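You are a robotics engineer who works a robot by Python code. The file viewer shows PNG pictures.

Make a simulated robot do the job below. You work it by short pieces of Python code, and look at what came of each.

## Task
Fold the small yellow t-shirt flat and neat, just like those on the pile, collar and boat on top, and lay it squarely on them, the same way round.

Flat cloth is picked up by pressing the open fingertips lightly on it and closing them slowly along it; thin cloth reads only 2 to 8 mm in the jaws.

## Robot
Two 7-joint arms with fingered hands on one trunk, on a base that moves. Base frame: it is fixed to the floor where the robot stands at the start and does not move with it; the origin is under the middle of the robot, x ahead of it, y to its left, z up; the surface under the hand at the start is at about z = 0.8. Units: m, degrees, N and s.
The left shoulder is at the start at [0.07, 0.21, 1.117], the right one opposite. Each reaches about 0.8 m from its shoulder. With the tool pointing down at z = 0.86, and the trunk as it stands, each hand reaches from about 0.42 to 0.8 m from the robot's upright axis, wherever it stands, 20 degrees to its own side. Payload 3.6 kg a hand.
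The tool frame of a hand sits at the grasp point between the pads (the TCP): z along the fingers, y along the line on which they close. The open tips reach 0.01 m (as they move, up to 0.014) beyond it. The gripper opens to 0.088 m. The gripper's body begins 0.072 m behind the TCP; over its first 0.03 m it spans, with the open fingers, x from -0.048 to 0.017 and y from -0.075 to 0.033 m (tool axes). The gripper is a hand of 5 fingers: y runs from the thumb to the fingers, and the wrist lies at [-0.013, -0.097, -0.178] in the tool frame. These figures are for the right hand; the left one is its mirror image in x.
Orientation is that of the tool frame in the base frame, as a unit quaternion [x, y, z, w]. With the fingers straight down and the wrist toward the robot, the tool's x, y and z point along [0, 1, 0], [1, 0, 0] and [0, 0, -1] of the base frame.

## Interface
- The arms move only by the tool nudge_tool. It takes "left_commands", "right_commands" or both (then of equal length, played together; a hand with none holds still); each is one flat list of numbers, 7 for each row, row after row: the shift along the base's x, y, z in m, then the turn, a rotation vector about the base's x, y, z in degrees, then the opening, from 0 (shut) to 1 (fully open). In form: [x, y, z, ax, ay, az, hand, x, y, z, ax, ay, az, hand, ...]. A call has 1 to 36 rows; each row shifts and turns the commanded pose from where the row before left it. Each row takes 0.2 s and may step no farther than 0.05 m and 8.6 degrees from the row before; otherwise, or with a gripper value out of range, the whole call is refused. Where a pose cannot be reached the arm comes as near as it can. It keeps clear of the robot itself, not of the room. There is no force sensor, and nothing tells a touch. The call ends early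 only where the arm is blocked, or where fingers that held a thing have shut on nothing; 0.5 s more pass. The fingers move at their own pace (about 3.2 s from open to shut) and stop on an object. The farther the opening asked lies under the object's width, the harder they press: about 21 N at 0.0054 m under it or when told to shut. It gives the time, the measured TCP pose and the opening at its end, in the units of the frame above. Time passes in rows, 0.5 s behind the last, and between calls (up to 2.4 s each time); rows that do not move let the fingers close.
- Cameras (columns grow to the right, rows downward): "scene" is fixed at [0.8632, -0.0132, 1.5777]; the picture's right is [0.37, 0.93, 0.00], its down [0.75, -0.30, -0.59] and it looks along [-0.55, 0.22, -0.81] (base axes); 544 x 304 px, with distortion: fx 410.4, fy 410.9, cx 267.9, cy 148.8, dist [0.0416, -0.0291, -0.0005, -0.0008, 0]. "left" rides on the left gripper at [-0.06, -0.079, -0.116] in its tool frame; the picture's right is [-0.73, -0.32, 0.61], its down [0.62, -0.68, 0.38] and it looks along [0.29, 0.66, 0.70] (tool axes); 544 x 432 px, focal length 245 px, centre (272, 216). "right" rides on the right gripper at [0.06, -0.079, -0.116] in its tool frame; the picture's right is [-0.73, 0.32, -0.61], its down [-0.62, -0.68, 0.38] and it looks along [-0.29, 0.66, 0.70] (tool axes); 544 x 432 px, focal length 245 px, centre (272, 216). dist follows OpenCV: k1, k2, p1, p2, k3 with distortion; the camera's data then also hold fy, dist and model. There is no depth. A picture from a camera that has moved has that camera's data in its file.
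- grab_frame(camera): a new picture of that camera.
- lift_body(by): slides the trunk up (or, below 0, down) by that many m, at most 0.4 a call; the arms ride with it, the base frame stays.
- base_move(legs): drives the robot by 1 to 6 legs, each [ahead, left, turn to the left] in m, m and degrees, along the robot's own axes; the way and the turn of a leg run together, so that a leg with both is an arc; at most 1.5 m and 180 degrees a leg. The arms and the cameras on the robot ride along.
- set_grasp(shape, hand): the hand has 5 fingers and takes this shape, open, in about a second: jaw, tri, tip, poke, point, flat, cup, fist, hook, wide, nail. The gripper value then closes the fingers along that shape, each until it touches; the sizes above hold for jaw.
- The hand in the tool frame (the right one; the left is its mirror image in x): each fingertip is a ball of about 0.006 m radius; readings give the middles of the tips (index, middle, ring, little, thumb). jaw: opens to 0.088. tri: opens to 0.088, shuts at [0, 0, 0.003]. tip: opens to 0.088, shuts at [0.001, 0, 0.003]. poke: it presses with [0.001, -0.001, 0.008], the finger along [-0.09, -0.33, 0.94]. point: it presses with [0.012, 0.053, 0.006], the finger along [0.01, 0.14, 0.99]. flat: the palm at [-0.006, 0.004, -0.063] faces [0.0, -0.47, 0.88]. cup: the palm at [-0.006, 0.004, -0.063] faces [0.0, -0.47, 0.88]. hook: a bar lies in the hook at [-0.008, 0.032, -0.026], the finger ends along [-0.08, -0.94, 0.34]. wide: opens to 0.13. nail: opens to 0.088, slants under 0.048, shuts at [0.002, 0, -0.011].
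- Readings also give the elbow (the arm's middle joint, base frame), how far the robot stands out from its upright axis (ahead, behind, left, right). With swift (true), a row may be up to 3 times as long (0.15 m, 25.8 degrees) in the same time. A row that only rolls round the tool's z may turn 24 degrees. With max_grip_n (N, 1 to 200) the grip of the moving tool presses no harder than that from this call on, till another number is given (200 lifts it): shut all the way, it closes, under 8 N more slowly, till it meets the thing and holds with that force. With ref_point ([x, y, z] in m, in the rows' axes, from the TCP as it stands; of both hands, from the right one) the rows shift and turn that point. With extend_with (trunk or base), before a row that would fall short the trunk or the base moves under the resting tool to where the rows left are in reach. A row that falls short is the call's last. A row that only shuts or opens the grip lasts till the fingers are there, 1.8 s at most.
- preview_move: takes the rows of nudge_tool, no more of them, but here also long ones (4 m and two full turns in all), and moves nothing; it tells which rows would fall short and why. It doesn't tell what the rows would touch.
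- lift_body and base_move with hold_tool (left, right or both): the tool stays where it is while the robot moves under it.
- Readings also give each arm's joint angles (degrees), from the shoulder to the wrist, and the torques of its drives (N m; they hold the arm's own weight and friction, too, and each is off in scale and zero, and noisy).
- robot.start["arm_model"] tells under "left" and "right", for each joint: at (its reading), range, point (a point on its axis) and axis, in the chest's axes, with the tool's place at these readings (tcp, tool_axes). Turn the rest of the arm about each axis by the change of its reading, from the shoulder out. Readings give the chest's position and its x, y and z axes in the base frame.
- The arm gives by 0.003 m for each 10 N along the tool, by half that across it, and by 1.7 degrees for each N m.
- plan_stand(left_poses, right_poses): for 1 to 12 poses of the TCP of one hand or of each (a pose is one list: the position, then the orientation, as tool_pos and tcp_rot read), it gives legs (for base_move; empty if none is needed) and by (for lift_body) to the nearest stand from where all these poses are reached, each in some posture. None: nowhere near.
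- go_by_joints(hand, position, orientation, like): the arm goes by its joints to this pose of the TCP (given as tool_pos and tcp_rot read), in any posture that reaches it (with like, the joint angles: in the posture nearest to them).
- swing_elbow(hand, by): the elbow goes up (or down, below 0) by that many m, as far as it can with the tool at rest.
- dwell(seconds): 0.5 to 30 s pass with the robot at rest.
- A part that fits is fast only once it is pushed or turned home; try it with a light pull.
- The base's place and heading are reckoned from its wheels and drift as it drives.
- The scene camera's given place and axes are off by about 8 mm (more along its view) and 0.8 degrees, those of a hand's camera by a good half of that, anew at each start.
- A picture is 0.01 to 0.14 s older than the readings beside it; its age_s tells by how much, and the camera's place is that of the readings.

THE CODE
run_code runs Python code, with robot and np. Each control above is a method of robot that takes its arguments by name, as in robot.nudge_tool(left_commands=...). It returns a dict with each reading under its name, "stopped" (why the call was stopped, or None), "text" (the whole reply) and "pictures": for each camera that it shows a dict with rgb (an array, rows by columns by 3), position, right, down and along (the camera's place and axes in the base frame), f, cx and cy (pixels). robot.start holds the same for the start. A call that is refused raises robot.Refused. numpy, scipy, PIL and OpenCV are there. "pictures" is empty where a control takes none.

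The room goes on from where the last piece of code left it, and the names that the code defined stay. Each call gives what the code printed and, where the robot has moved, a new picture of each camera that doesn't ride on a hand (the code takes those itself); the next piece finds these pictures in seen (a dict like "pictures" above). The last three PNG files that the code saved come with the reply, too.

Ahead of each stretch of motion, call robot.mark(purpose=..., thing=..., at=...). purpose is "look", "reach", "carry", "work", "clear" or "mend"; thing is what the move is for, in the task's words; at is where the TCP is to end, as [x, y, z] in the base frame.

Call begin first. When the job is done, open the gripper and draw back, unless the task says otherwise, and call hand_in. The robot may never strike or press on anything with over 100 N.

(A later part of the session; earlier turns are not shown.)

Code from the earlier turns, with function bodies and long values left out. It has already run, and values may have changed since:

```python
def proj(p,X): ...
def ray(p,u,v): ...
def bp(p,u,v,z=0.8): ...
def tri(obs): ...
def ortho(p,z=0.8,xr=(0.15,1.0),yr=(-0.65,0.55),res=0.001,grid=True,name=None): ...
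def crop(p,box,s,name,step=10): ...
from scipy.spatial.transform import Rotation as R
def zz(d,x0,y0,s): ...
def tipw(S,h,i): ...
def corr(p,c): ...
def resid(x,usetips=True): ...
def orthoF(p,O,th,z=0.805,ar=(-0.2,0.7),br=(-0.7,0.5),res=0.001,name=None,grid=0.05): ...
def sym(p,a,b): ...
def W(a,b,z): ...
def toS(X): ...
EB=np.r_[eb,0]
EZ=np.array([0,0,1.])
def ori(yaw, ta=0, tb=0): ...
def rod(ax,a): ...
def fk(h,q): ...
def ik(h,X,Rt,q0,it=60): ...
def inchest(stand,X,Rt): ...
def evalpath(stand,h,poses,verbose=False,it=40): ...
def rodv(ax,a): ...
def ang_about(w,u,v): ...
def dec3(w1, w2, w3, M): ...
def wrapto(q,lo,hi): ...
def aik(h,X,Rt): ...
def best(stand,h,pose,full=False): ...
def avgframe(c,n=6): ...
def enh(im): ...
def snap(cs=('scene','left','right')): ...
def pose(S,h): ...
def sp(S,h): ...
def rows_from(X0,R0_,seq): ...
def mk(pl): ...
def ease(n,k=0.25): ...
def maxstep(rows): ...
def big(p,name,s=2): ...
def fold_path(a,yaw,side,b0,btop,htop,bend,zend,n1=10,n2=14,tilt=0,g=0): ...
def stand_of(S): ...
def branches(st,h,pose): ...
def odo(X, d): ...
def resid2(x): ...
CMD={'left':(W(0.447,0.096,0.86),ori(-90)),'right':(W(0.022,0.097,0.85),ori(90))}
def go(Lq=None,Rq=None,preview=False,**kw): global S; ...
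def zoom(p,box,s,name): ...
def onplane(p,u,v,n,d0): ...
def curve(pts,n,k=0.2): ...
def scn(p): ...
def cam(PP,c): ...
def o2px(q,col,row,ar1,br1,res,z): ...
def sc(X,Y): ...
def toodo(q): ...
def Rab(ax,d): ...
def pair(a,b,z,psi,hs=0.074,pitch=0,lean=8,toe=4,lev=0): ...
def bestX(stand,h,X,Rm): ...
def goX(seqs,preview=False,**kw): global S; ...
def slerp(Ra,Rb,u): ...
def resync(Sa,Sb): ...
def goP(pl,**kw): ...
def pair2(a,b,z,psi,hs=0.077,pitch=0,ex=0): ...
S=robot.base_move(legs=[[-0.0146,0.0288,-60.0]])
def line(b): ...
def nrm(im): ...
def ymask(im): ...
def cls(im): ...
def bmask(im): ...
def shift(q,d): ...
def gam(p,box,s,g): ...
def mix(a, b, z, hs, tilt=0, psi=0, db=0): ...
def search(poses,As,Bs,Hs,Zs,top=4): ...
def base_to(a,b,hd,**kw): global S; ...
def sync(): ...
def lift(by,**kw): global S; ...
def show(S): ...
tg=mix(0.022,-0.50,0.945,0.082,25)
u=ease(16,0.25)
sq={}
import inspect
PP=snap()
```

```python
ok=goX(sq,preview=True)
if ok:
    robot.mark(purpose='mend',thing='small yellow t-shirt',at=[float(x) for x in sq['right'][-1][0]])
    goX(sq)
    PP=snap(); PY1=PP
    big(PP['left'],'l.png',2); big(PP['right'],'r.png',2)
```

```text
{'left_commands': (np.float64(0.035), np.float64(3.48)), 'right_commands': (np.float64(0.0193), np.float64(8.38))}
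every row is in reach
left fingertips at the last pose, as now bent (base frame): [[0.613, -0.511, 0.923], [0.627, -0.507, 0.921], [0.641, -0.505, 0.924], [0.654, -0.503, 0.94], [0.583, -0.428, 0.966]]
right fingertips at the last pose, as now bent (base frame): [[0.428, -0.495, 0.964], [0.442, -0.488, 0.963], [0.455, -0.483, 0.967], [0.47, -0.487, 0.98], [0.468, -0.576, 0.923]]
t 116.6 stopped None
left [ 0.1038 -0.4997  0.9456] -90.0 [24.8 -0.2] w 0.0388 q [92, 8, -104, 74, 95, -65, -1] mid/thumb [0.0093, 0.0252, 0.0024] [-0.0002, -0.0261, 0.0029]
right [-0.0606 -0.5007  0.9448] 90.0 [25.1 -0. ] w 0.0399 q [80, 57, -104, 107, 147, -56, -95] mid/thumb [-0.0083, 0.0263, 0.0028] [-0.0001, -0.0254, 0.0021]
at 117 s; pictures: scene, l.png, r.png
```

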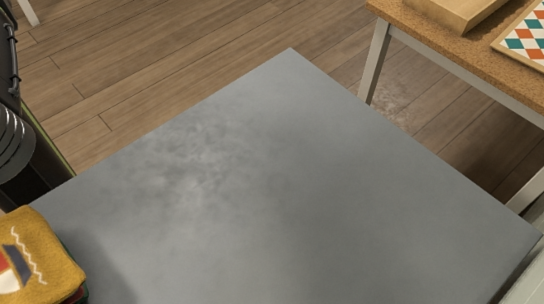

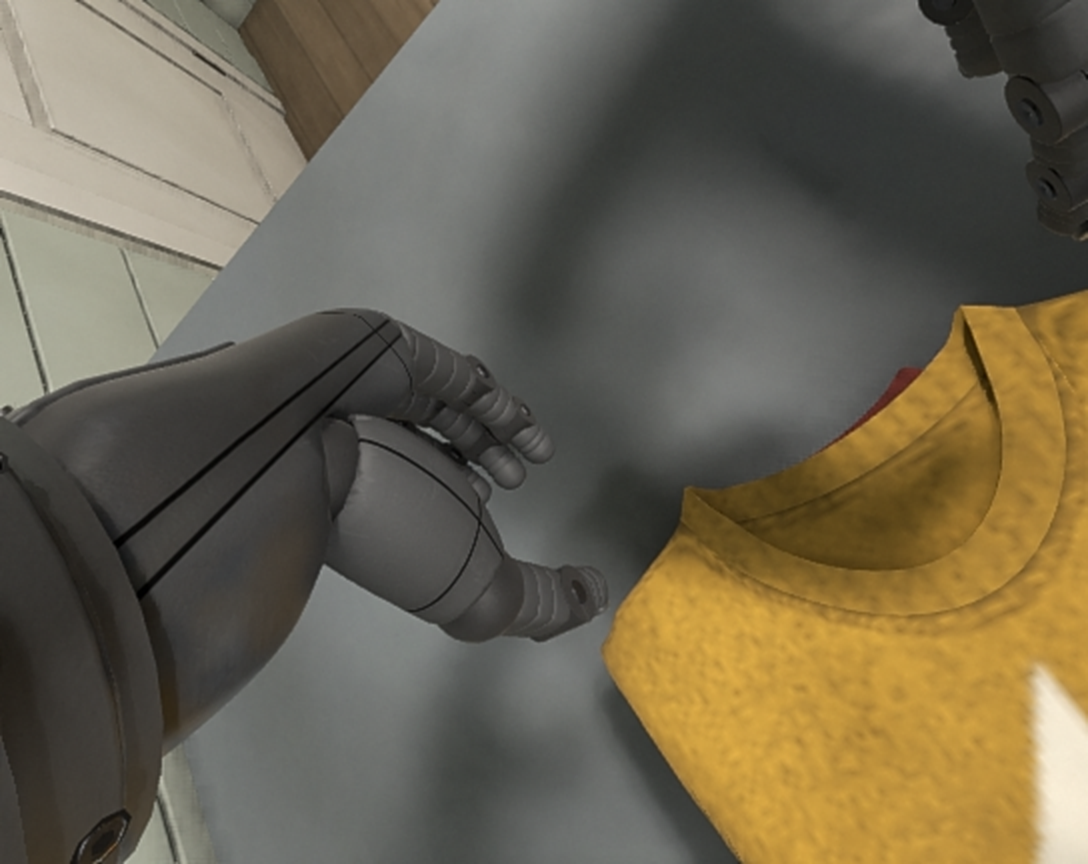

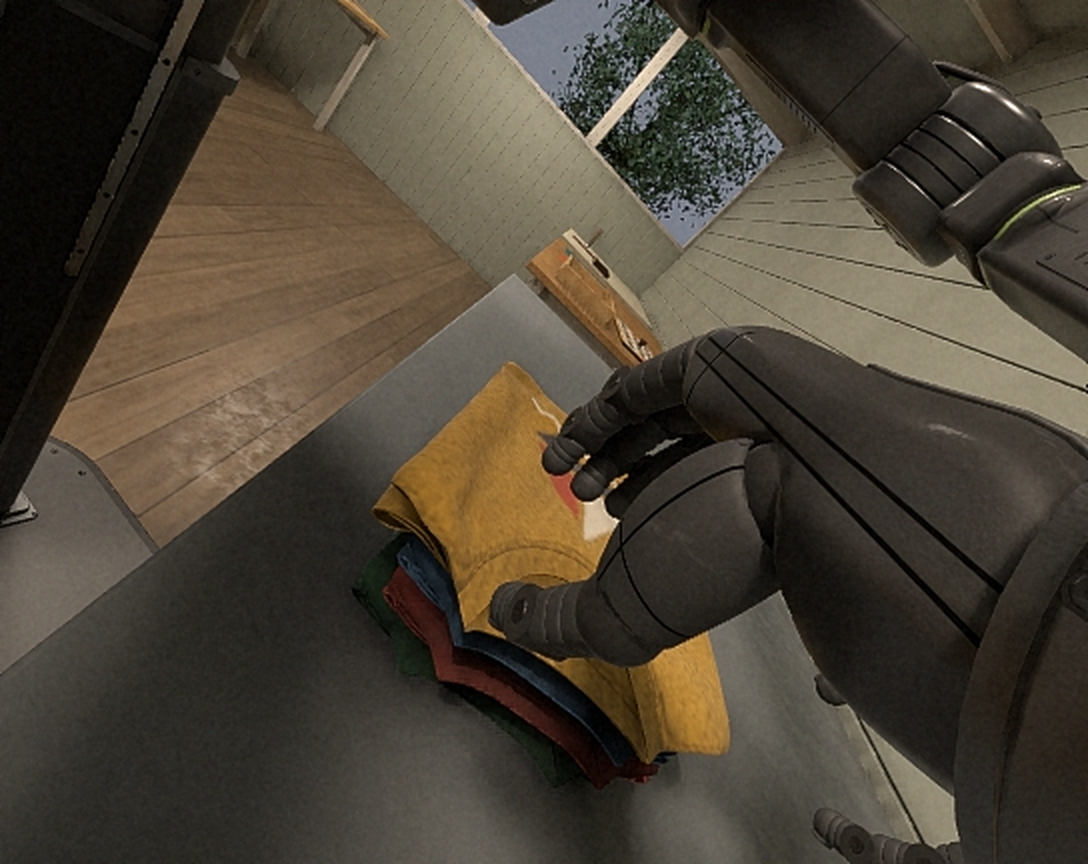

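```python
PY1={c:avgframe(c,8) for c in ('left','right')}
zoom(PY1['right'],(165,215,305,355),7,'r1.png')
zoom(PY1['right'],(250,290,390,410),7,'r2.png')
zoom(PY1['left'],(280,130,544,432),3,'l1.png')
```

```text
at 117 s; pictures: r1.png, r2.png, l1.png
```

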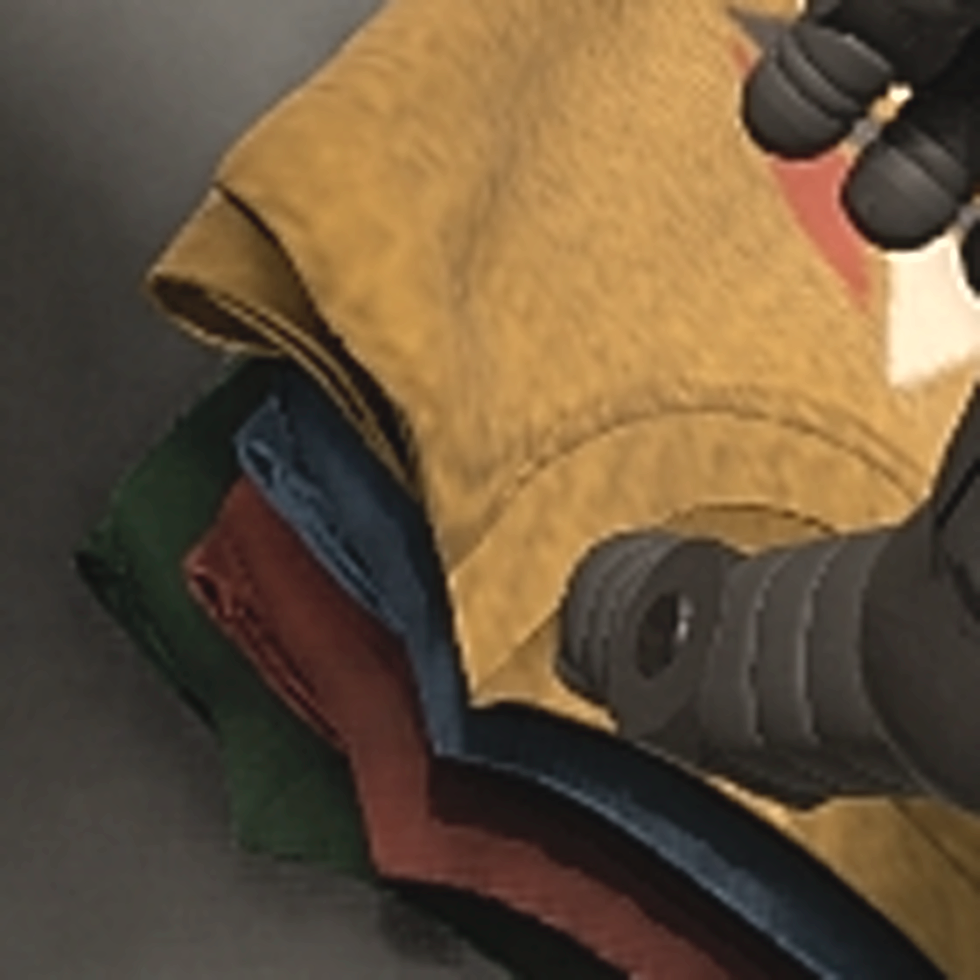

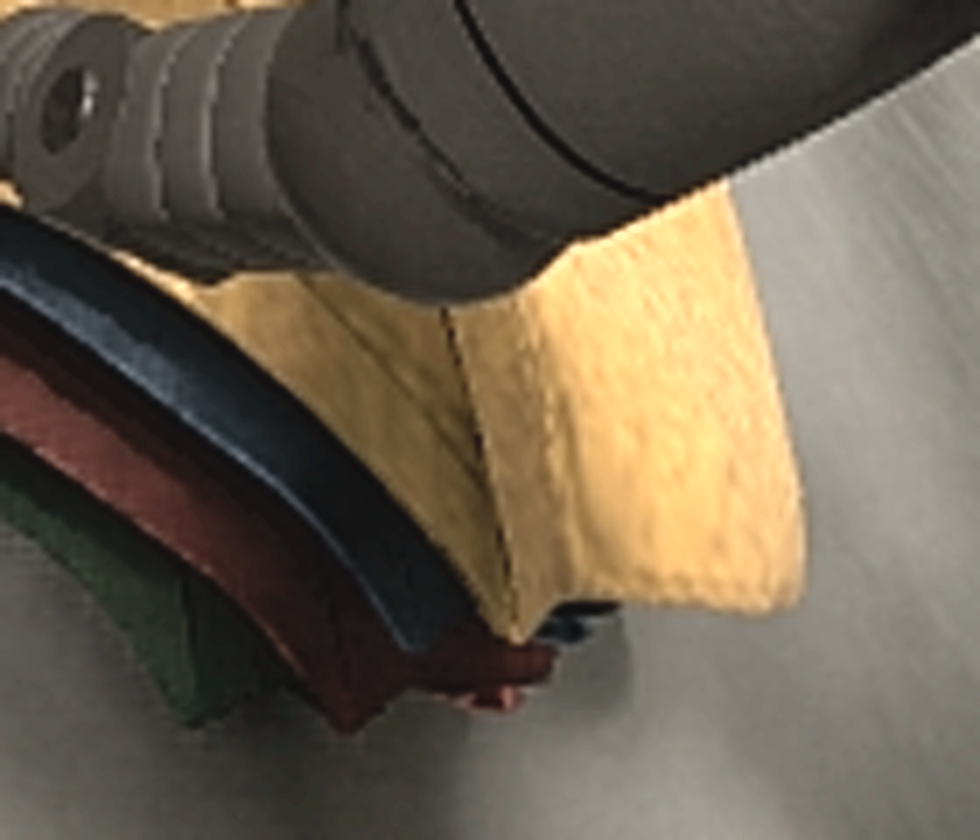

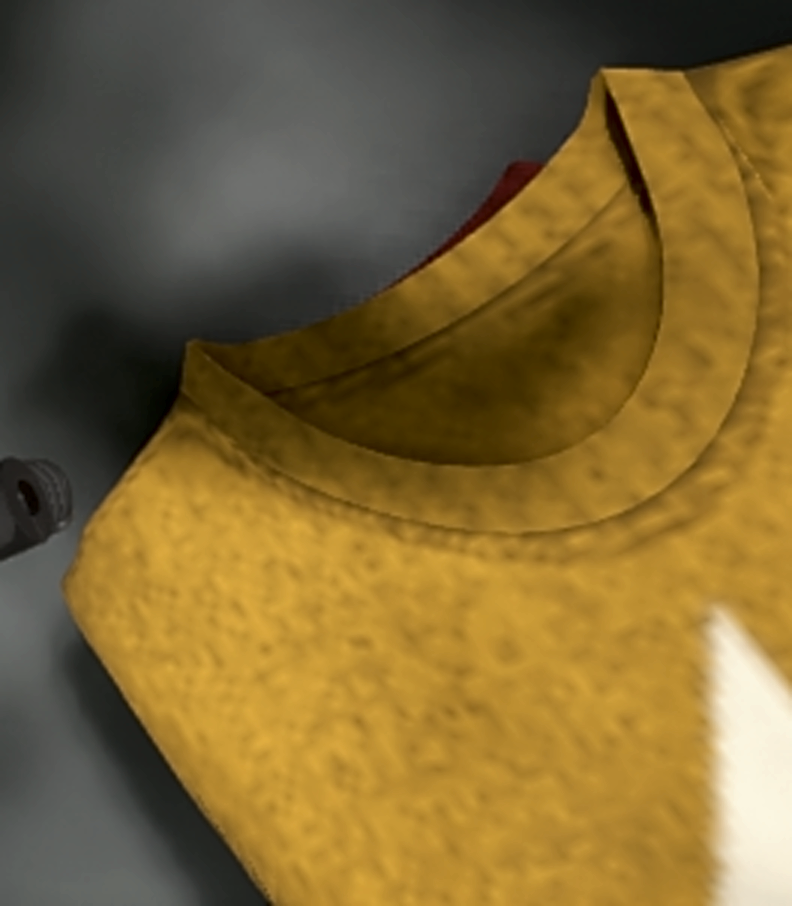

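```python
pl=cam(PY1,'left'); pr=cam(PY1,'right')
print('cams',np.round(toS(pl['position']),3),np.round(toS(pr['position']),3))
def Rz_(x0,y0,s,x,y): return (x0+x/s-0.5,y0+y/s-0.5)
F={'near collar tip':(Rz_(165,215,7,470,706),Rz_(280,130,3,602,69)),
   'far collar tip':(Rz_(250,290,7,516,642),Rz_(280,130,3,190,341)),
   'sail tip':(Rz_(165,215,7,892,388),Rz_(280,130,3,716,603)),
   'far shoulder':(Rz_(250,290,7,790,603),Rz_(280,130,3,66,580)),
   'near collar band':(Rz_(165,215,7,450,580),Rz_(280,130,3,683,72)),
   'far collar band':(Rz_(250,290,7,556,603),Rz_(280,130,3,183,392)),
   'red near tip':(Rz_(165,215,7,378,874),Rz_(280,130,3,515,163))}
for k,(r,l) in F.items():
    X,e=tri([(pr,*r),(pl,*l)]); print(k,np.round(toS(X),4),np.round(e,4))
for k,uv in {'near shoulder':(218,183),'near hem corner':(148,278),'sh edge1':(285,255),'sh edge2':(330,335),'sh edge3':(400,410),'sh edge4':(425,510),'hem edge':(280,335),'hem2':(400,470),'blue corner':(238,435),'blue tip':(440,752)}.items():
    print(k,[np.round(toS(bp(pr,*Rz_(165,215,7,*uv),z)),3).tolist() for z in (0.85,0.86,0.87,0.88)])
```

```text
cams [ 0.044 -0.475  1.082] [-0.123 -0.62   1.017]
near collar tip [-0.0379 -0.4794  0.8686] [0.0004 0.0004]
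far collar tip [ 0.0761 -0.4846  0.8676] [0.0009 0.0009]
sail tip [ 0.0232 -0.3819  0.8823] [0.001 0.001]
far shoulder [ 0.1475 -0.4506  0.8705] [0.001 0.001]
near collar band [-0.0465 -0.4686  0.8721] [0.0007 0.0007]
far collar band [ 0.0867 -0.4747  0.8674] [0.0006 0.0006]
red near tip [-0.0223 -0.473   0.8279] [0.0007 0.0007]
near shoulder [[-0.091, -0.403, 0.85], [-0.093, -0.416, 0.86], [-0.095, -0.429, 0.87], [-0.097, -0.442, 0.88]]
near hem corner [[-0.093, -0.429, 0.85], [-0.095, -0.441, 0.86], [-0.097, -0.452, 0.87], [-0.098, -0.464, 0.88]]
sh edge1 [[-0.077, -0.408, 0.85], [-0.08, -0.421, 0.86], [-0.083, -0.433, 0.87], [-0.085, -0.446, 0.88]]
sh edge2 [[-0.065, -0.417, 0.85], [-0.069, -0.429, 0.86], [-0.072, -0.441, 0.87], [-0.076, -0.453, 0.88]]
sh edge3 [[-0.051, -0.421, 0.85], [-0.055, -0.433, 0.86], [-0.059, -0.445, 0.87], [-0.064, -0.457, 0.88]]
sh edge4 [[-0.042, -0.436, 0.85], [-0.047, -0.447, 0.86], [-0.052, -0.458, 0.87], [-0.057, -0.469, 0.88]]
hem edge [[-0.072, -0.423, 0.85], [-0.075, -0.435, 0.86], [-0.079, -0.447, 0.87], [-0.082, -0.459, 0.88]]
hem2 [[-0.048, -0.432, 0.85], [-0.052, -0.443, 0.86], [-0.057, -0.455, 0.87], [-0.061, -0.466, 0.88]]
blue corner [[-0.072, -0.444, 0.85], [-0.075, -0.455, 0.86], [-0.078, -0.465, 0.87], [-0.081, -0.476, 0.88]]
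blue tip [[-0.03, -0.47, 0.85], [-0.036, -0.479, 0.86], [-0.041, -0.488, 0.87], [-0.047, -0.497, 0.88]]
at 117 s; pictures: none, as the robot has not moved
```

```python
print('blue far tip',[np.round(toS(bp(pr,*Rz_(250,290,7,412,650),z)),3).tolist() for z in (0.84,0.845,0.85,0.855,0.86)])
print('far edge',[np.round(toS(tri([(pr,*Rz_(250,290,7,670,607)),(pl,*Rz_(280,130,3,x,y))])[0]),4).tolist()+[round(tri([(pr,*Rz_(250,290,7,670,607)),(pl,*Rz_(280,130,3,x,y))])[1][0],4)] for x,y in ((150,440),(135,460),(120,480),(105,500))])
YAW={'left':-90,'right':90}
def tipy(g): return 0.0065+0.0435*g
def byouter(h,a,b,z,g,tilt):
    # pose of the TCP so that the jaw on the -b side has its tip ball at (a,b,z)
    Rm=ori(YAW[h],tilt); sg=1 if h=='left' else -1
    return (W(a,b,z)-Rm@np.array([0,sg*tipy(g),0.003]),Rm,g)
AH={'left':0.094,'right':-0.046}; DZ={'left':0.0,'right':0.001}; DB={'left':0.0,'right':0.0}
ins=[(-0.488,0.865,0.55),(-0.482,0.863,0.52),(-0.476,0.862,0.48),(-0.470,0.862,0.44),(-0.465,0.863,0.39),(-0.461,0.865,0.34)]
cls=[(-0.459,0.868,0.29),(-0.458,0.870,0.24),(-0.458,0.872,0.19),(-0.458,0.874,0.14),(-0.458,0.876,0.09),(-0.458,0.878,0.04),(-0.458,0.879,0.0),(-0.458,0.879,0.0)]
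def seqof(rows,tilt=25): return {h:[byouter(h,AH[h],b+DB[h],z+DZ[h],g,tilt) for b,z,g in rows] for h in YAW}
sA=seqof(ins); sB=seqof(cls)
for h in YAW:
    X0=CMD[h][0]; X1=sA[h][0][0]; print(h,np.round(toS(X0),3),np.round(toS(X1),3),np.round(toS(sB[h][-1][0]),3))
    sA[h]=[(X0+(X1-X0)*u,sA[h][0][1],0.45+0.1*u) for u in (0.15,0.42,0.70,0.90)]+sA[h]
goX({h:sA[h]+sB[h] for h in YAW},preview=True)
st=stand_of(S)
for b,z,t in [(-0.452,0.885,25),(-0.42,0.94,20),(-0.35,0.98,10),(-0.25,0.99,0),(-0.15,0.95,-8),(-0.08,0.89,-12),(-0.03,0.82,-15)]:
    ac=line(b)-0.004
    p=mix(ac,b,z,0.07,t,0)
    print(b,z,t,[bestX(st,h,*p[h]) for h in YAW])
```

```text
blue far tip [[0.086, -0.47, 0.84], [0.08, -0.475, 0.845], [0.075, -0.479, 0.85], [0.069, -0.483, 0.855], [0.063, -0.487, 0.86]]
far edge [[0.1016, -0.4707, 0.8756, 0.0009], [0.1088, -0.4675, 0.8718, 0.0004], [0.1163, -0.4641, 0.8679, 0.0018], [0.1241, -0.4606, 0.8639, 0.0033]]
left [ 0.104 -0.5    0.945] [ 0.094 -0.462  0.881] [ 0.094 -0.453  0.884]
right [-0.06  -0.5    0.945] [-0.046 -0.462  0.882] [-0.046 -0.453  0.885]
{'left_commands': (np.float64(0.0212), np.float64(0.0)), 'right_commands': (np.float64(0.0211), np.float64(0.0))}
every row is in reach
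left fingertips at the last pose, as now bent (base frame): [[0.578, -0.454, 0.87], [0.591, -0.448, 0.871], [0.605, -0.446, 0.874], [0.619, -0.445, 0.882], [0.565, -0.409, 0.893]]
right fingertips at the last pose, as now bent (base frame): [[0.431, -0.466, 0.894], [0.444, -0.46, 0.894], [0.457, -0.455, 0.896], [0.47, -0.453, 0.907], [0.454, -0.508, 0.873]]
-0.452 0.885 25 [(29, 3), (29, 6)]
-0.42 0.94 20 [(30, 3), (31, 4)]
-0.35 0.98 10 [(30, 4), (25, 4)]
-0.25 0.99 0 [(20, 4), (31, 4)]
-0.15 0.95 -8 [(24, 4), (11, 2)]
-0.08 0.89 -12 [(26, 6), (-4, 2)]
-0.03 0.82 -15 [(27, 6), (-18, 2)]
at 117 s; pictures: scene
```

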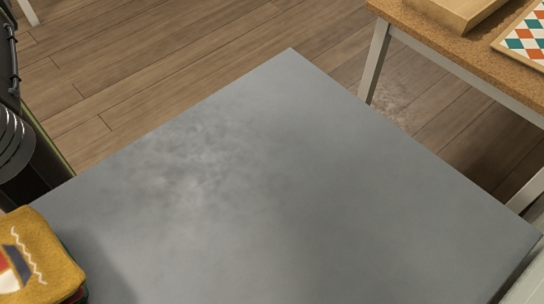

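```python
robot.mark(purpose='mend',thing='small yellow t-shirt',at=[float(x) for x in sB['right'][-1][0]])
goX(sA)
PI={c:avgframe(c,6) for c in ('left','right')}
zoom(PI['right'],(170,190,370,390),5,'r1.png'); zoom(PI['left'],(180,130,400,350),4,'l1.png'); big(PI['right'],'r.png',2)
```

```text
t 120.1 stopped None
left [ 0.0942 -0.4421  0.8768] -90.0 [24.8 -0.2] w 0.0293 q [88, 17, -110, 86, 88, -57, 4] mid/thumb [0.0097, 0.0206, 0.0026] [0.0001, -0.0212, 0.0037]
right [-0.0461 -0.4422  0.8776] 90.0 [25.1 -0. ] w 0.0163 q [71, 46, -104, 103, 143, -46, -96] mid/thumb [-0.0081, 0.0158, 0.0033] [0.0002, -0.0124, 0.002]
at 120 s; pictures: scene, r1.png, l1.png, r.png
```

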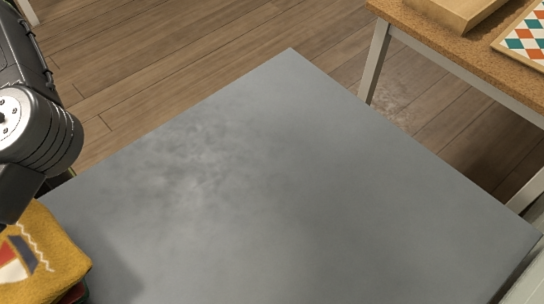

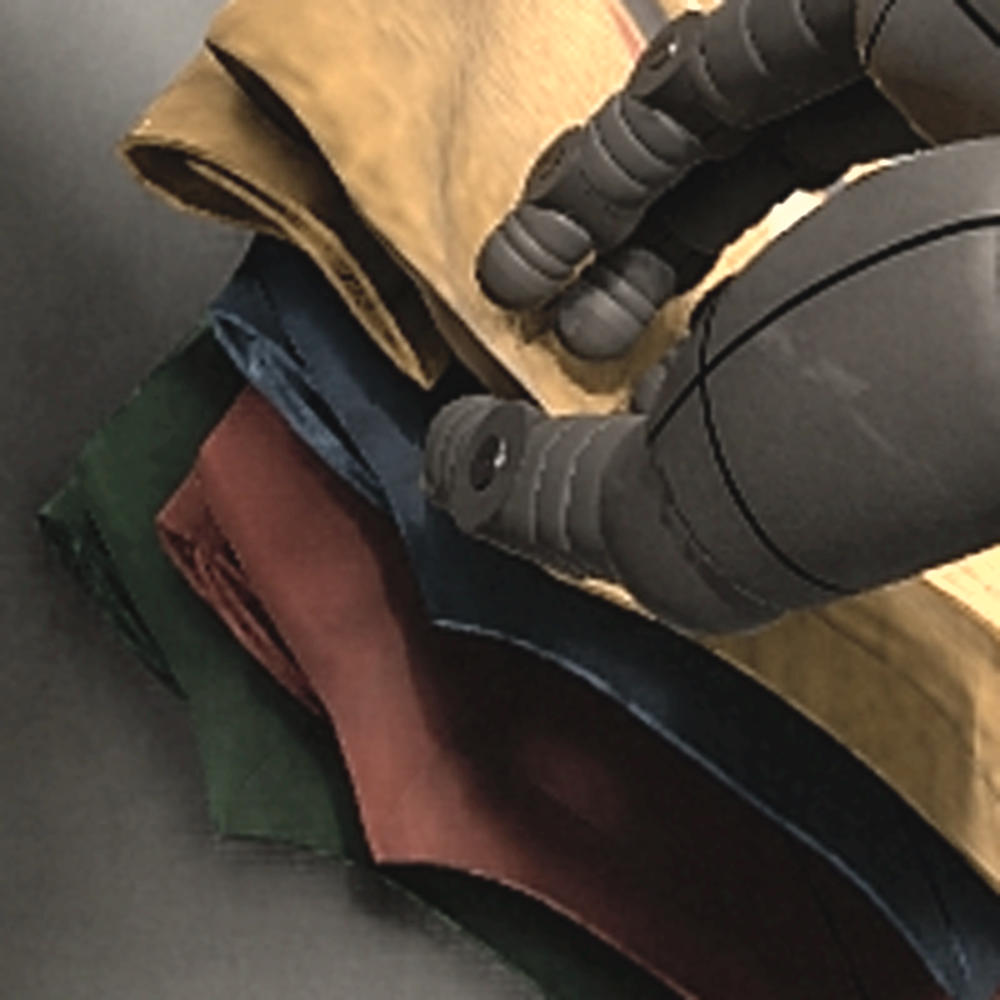

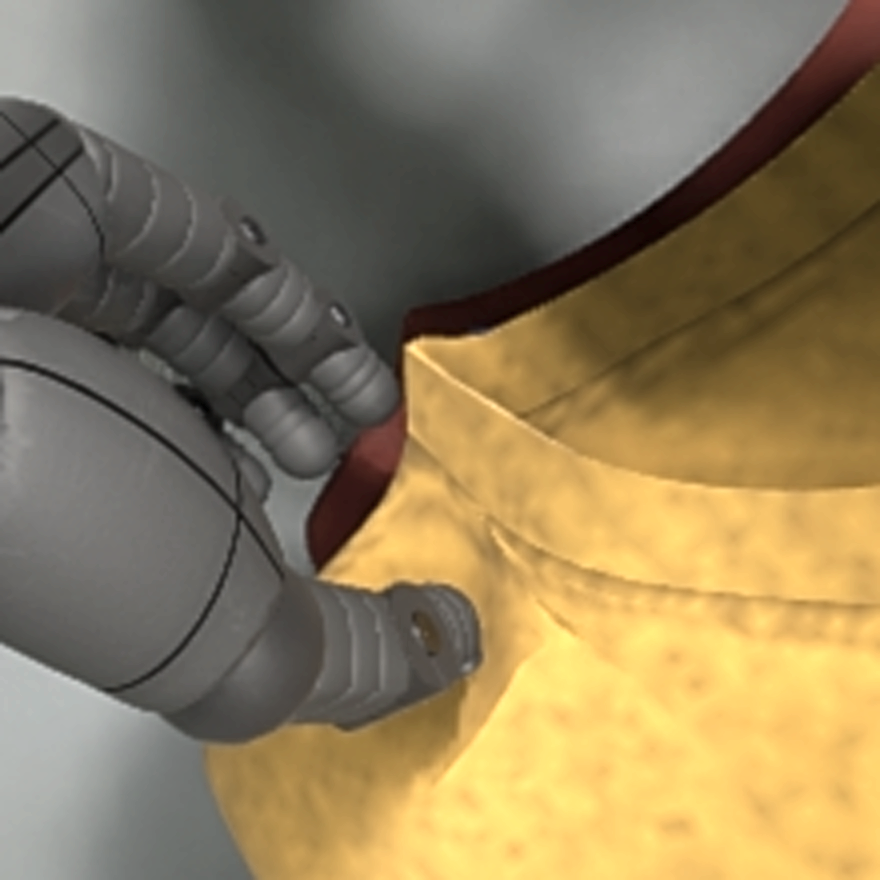

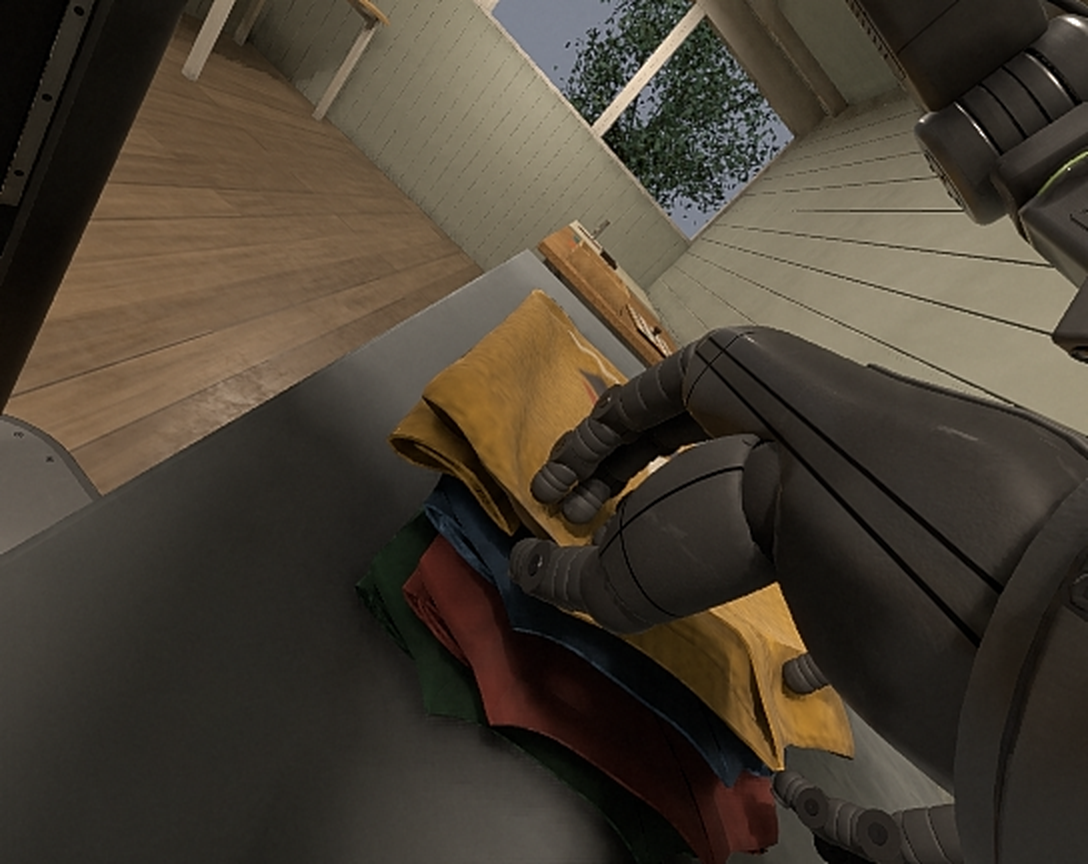

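```python
zoom(PI['right'],(340,290,470,432),7,'r1.png'); zoom(PI['left'],(380,110,544,290),5,'l1.png'); big(PI['left'],'l.png',2)
pl=cam(PI,'left'); pr=cam(PI,'right')
X,e=tri([(pr,390.3,384.5),(pl,*Rz_(180,130,4,407,343))]); print(np.round(toS(X),4),e)
S=robot.preview_move(left_commands=[0,0,0,0,0,0,0.34]) and S
for h in YAW:
    X=np.array(S[h+'_tool_pos']); Rm=R.from_quat(S[h+'_tcp_rot']).as_matrix()
    print(h,[np.round(toS(X+Rm@np.array(t)),4).tolist() for t in S[h+'_fingertips']])
```

```text
[ 0.0755 -0.46    0.8695] [0.0007083112766673895, 0.0007083112766674153]
left [[0.0893, -0.4604, 0.865], [0.1039, -0.4597, 0.8658], [0.117, -0.4617, 0.868], [0.1309, -0.4675, 0.8762], [0.0943, -0.4213, 0.8823]]
right [[-0.0505, -0.4277, 0.8803], [-0.038, -0.4265, 0.8813], [-0.0224, -0.4331, 0.8817], [-0.01, -0.4359, 0.8915], [-0.0463, -0.4526, 0.8705]]
at 120 s; pictures: scene, r1.png, l1.png, l.png
```

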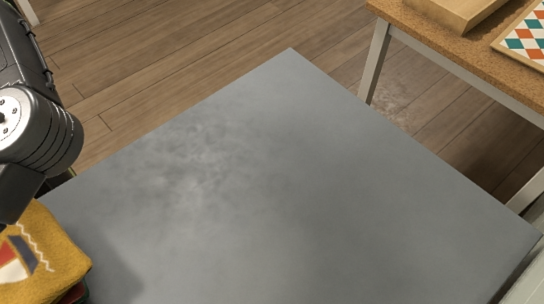

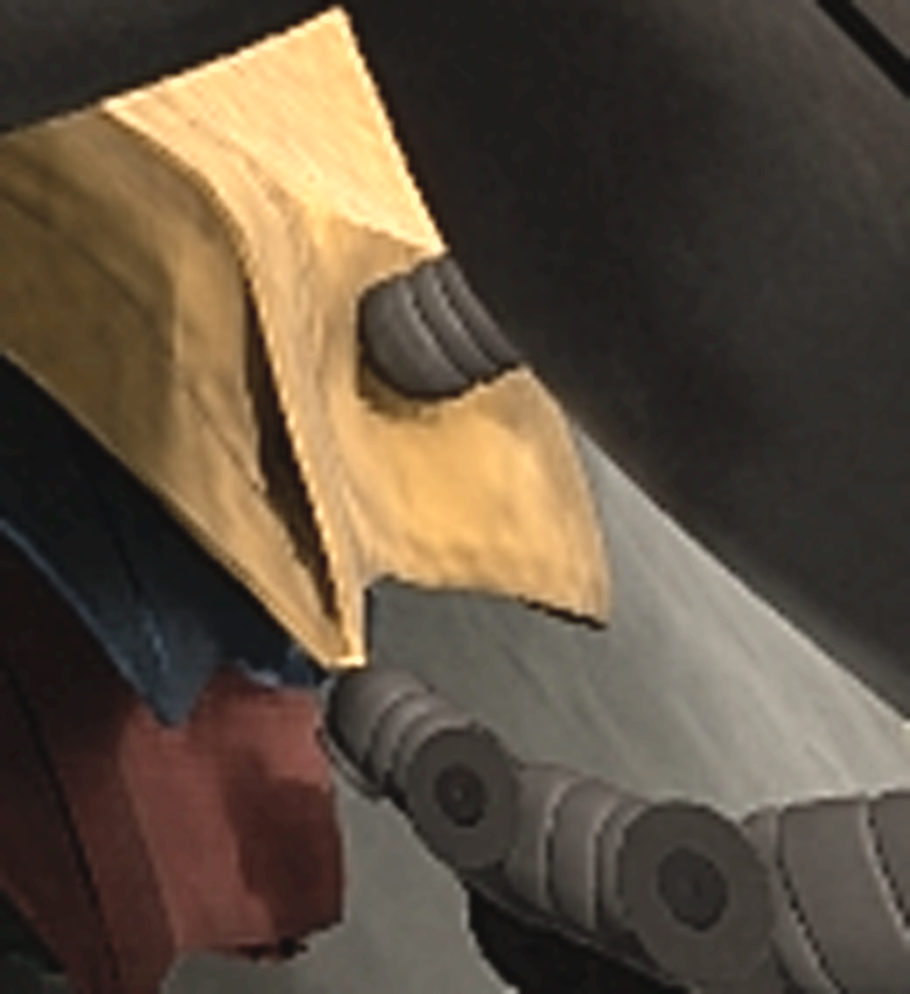

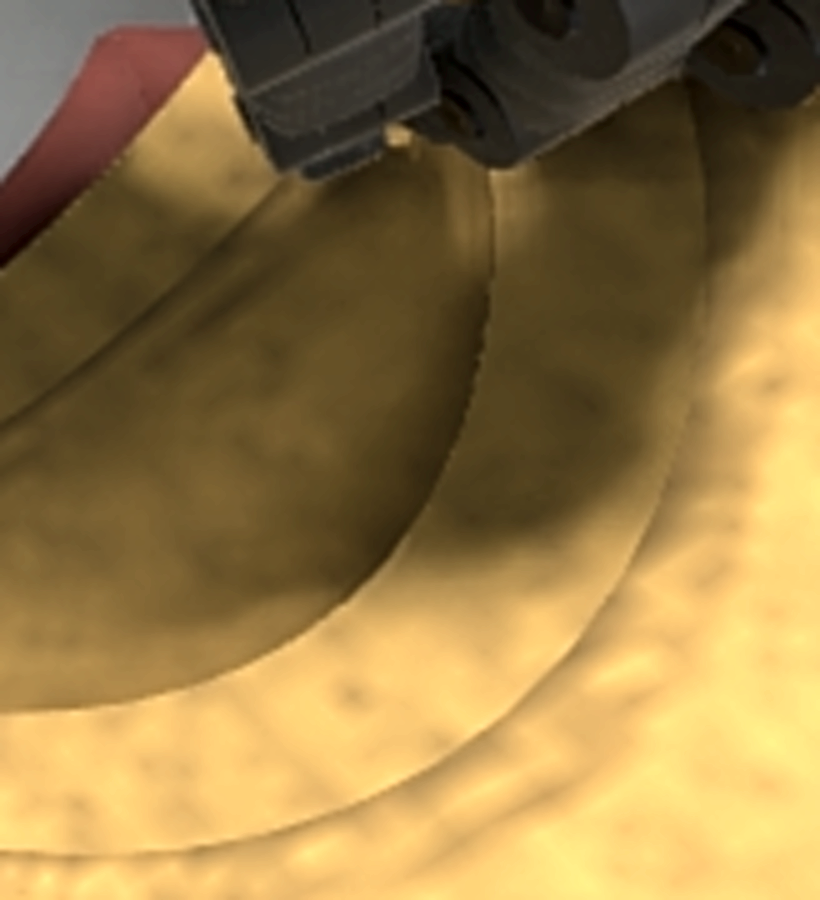

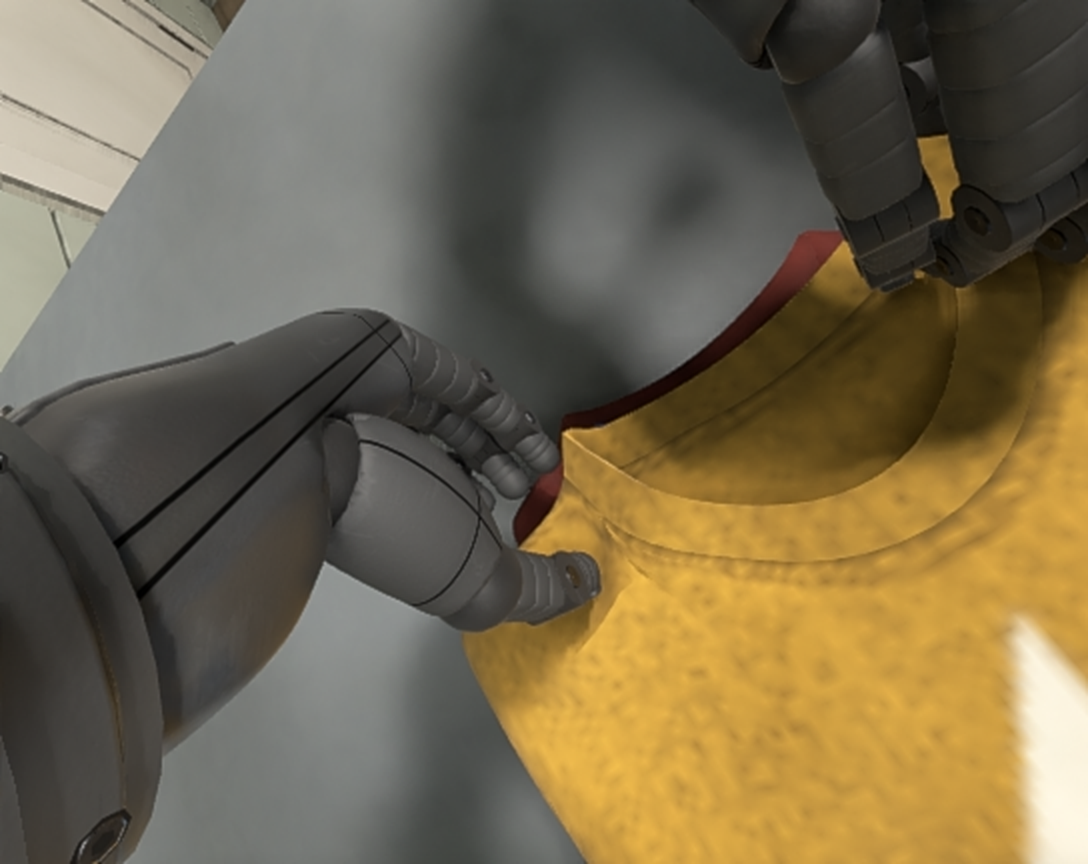

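```python
END={'left':(0.094,-0.435,0.881),'right':(-0.046,-0.443,0.881)}
gl=[0.29,0.24,0.19,0.14,0.09,0.04,0,0]
sB={}
for h in YAW:
    X0,Rm=CMD[h]; X1=W(*END[h])
    sB[h]=[(X0+(X1-X0)*min(1,(i+1)/7),Rm,g) for i,g in enumerate(gl)]
    sB[h]+=[(X1,Rm,0)]
    sB[h]+=[(X1+EZ*dz+EB*db,Rm,0) for dz,db in ((0.005,0.001),(0.014,0.003),(0.025,0.006),(0.035,0.009),(0.04,0.011))]
goX(sB)
PI={c:avgframe(c,6) for c in ('left','right')}
zoom(PI['right'],(170,190,450,432),4,'r1.png'); big(PI['left'],'l.png',2)
```

```text
t 123.7 stopped None
left [ 0.0946 -0.4232  0.9213] -90.0 [24.8 -0.2] w 0.0 q [93, 21, -109, 93, 91, -60, 5] mid/thumb [0.0096, -0.0002, 0.003] [-0.0003, -0.0004, 0.0002]
right [-0.0461 -0.4311  0.9213] 90.0 [25.1 -0. ] w 0.0023 q [76, 48, -103, 109, 142, -45, -89] mid/thumb [-0.0089, 0.008, 0.003] [-0.0012, 0.0021, -0.0015]
at 125 s; pictures: scene, r1.png, l.png
```

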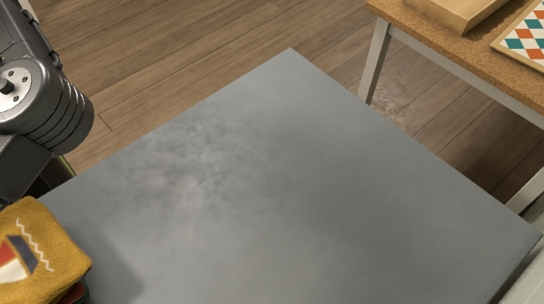

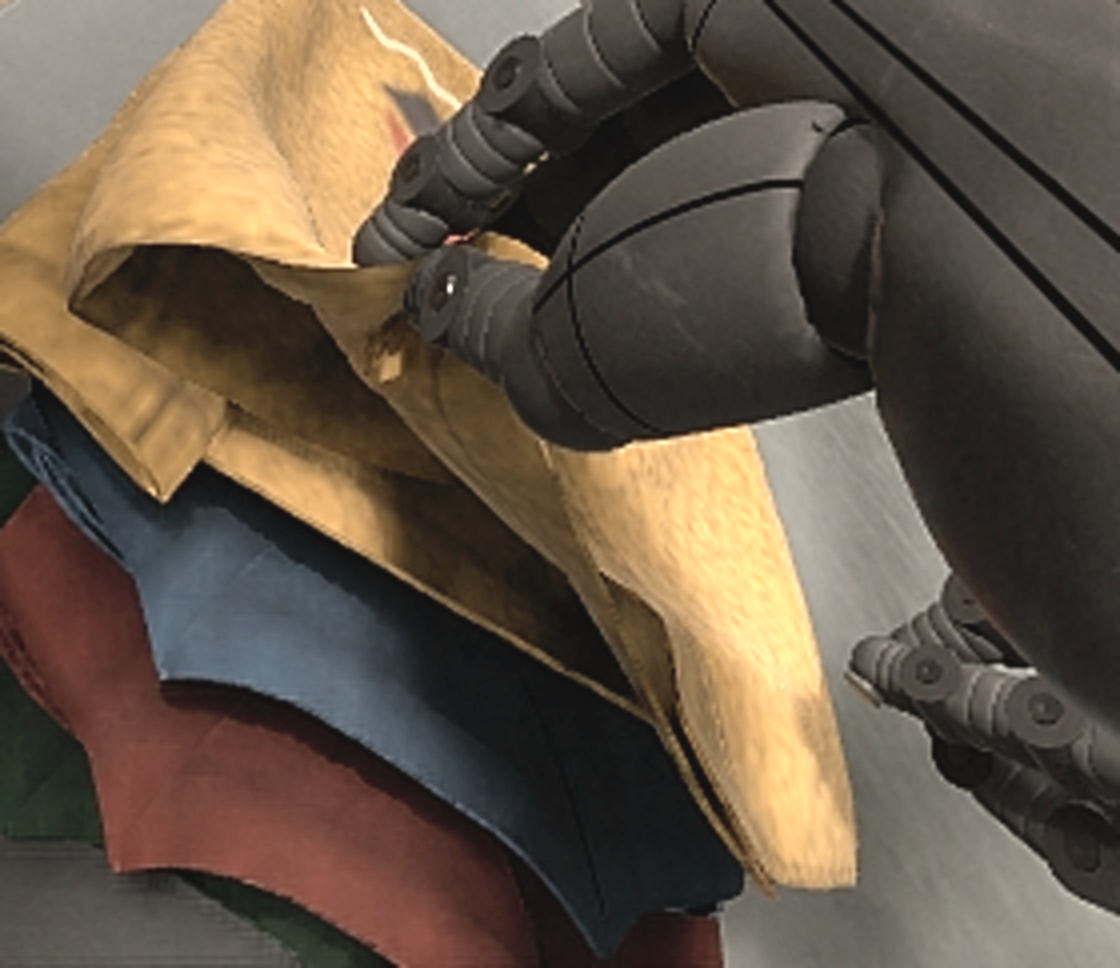

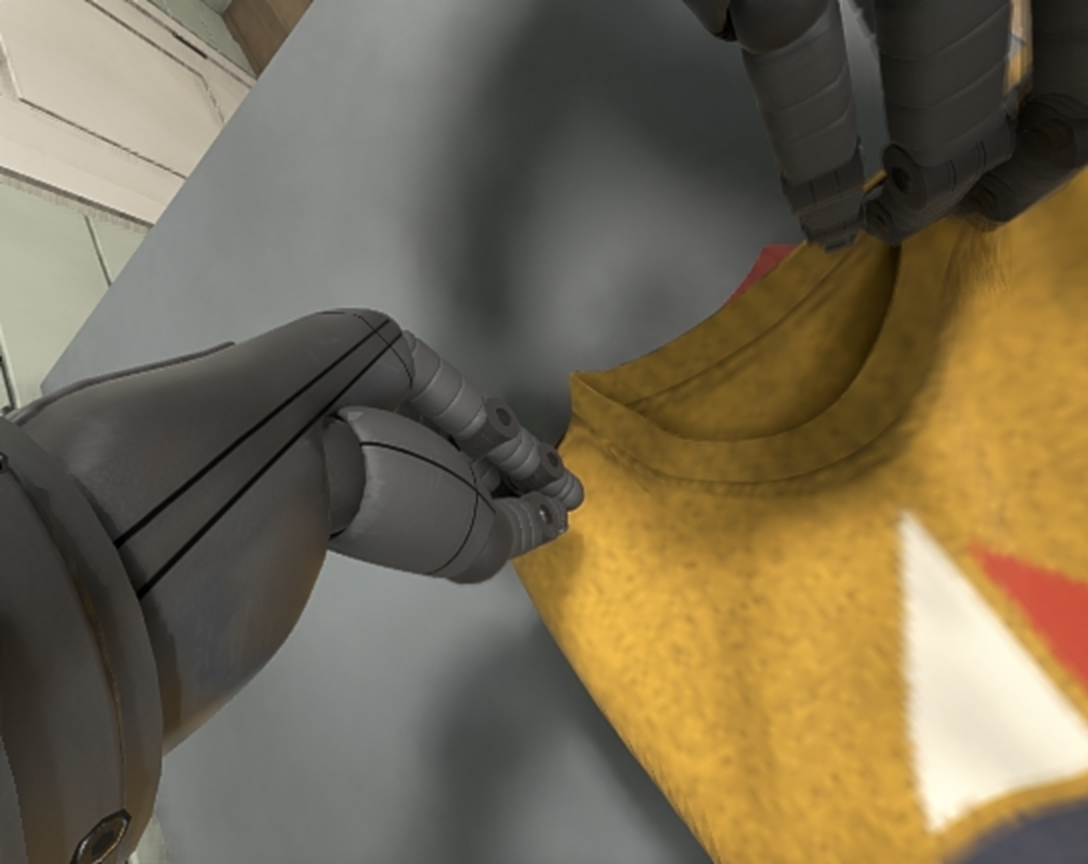

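```python
pl=cam(PI,'left'); pr=cam(PI,'right')
zoom(PI['right'],(300,310,420,432),8,'r1.png'); zoom(PI['left'],(240,160,360,300),7,'l1.png'); big(PI['right'],'r.png',2)
X,e=tri([(pr,*Rz_(170,190,4,773,895)),(pl,285,186)]); print(np.round(toS(X),4),e)
for k,uv in {'hem1':(205,460),'hem2':(430,595),'hem3':(650,720),'flap corner':(165,500),'blue near tip':(163,680),'blue far tip':(600,955),'far corner':(857,885)}.items():
    print(k,[np.round(toS(bp(pr,*Rz_(170,190,4,*uv),z)),3).tolist() for z in (0.85,0.855,0.86,0.87)])
```

```text
[ 0.0668 -0.463   0.8912] [0.0009446740220070223, 0.0009446740220072839]
hem1 [[-0.038, -0.412, 0.85], [-0.041, -0.416, 0.855], [-0.043, -0.421, 0.86], [-0.048, -0.431, 0.87]]
hem2 [[0.023, -0.408, 0.85], [0.019, -0.413, 0.855], [0.014, -0.418, 0.86], [0.005, -0.428, 0.87]]
hem3 [[0.099, -0.403, 0.85], [0.091, -0.408, 0.855], [0.084, -0.413, 0.86], [0.07, -0.423, 0.87]]
flap corner [[-0.044, -0.425, 0.85], [-0.046, -0.429, 0.855], [-0.049, -0.434, 0.86], [-0.053, -0.442, 0.87]]
blue near tip [[-0.035, -0.455, 0.85], [-0.037, -0.458, 0.855], [-0.04, -0.461, 0.86], [-0.045, -0.468, 0.87]]
blue far tip [[0.069, -0.459, 0.85], [0.063, -0.462, 0.855], [0.057, -0.465, 0.86], [0.044, -0.472, 0.87]]
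far corner [[0.18, -0.41, 0.85], [0.17, -0.415, 0.855], [0.159, -0.42, 0.86], [0.139, -0.43, 0.87]]
at 125 s; pictures: r1.png, l1.png, r.png
```

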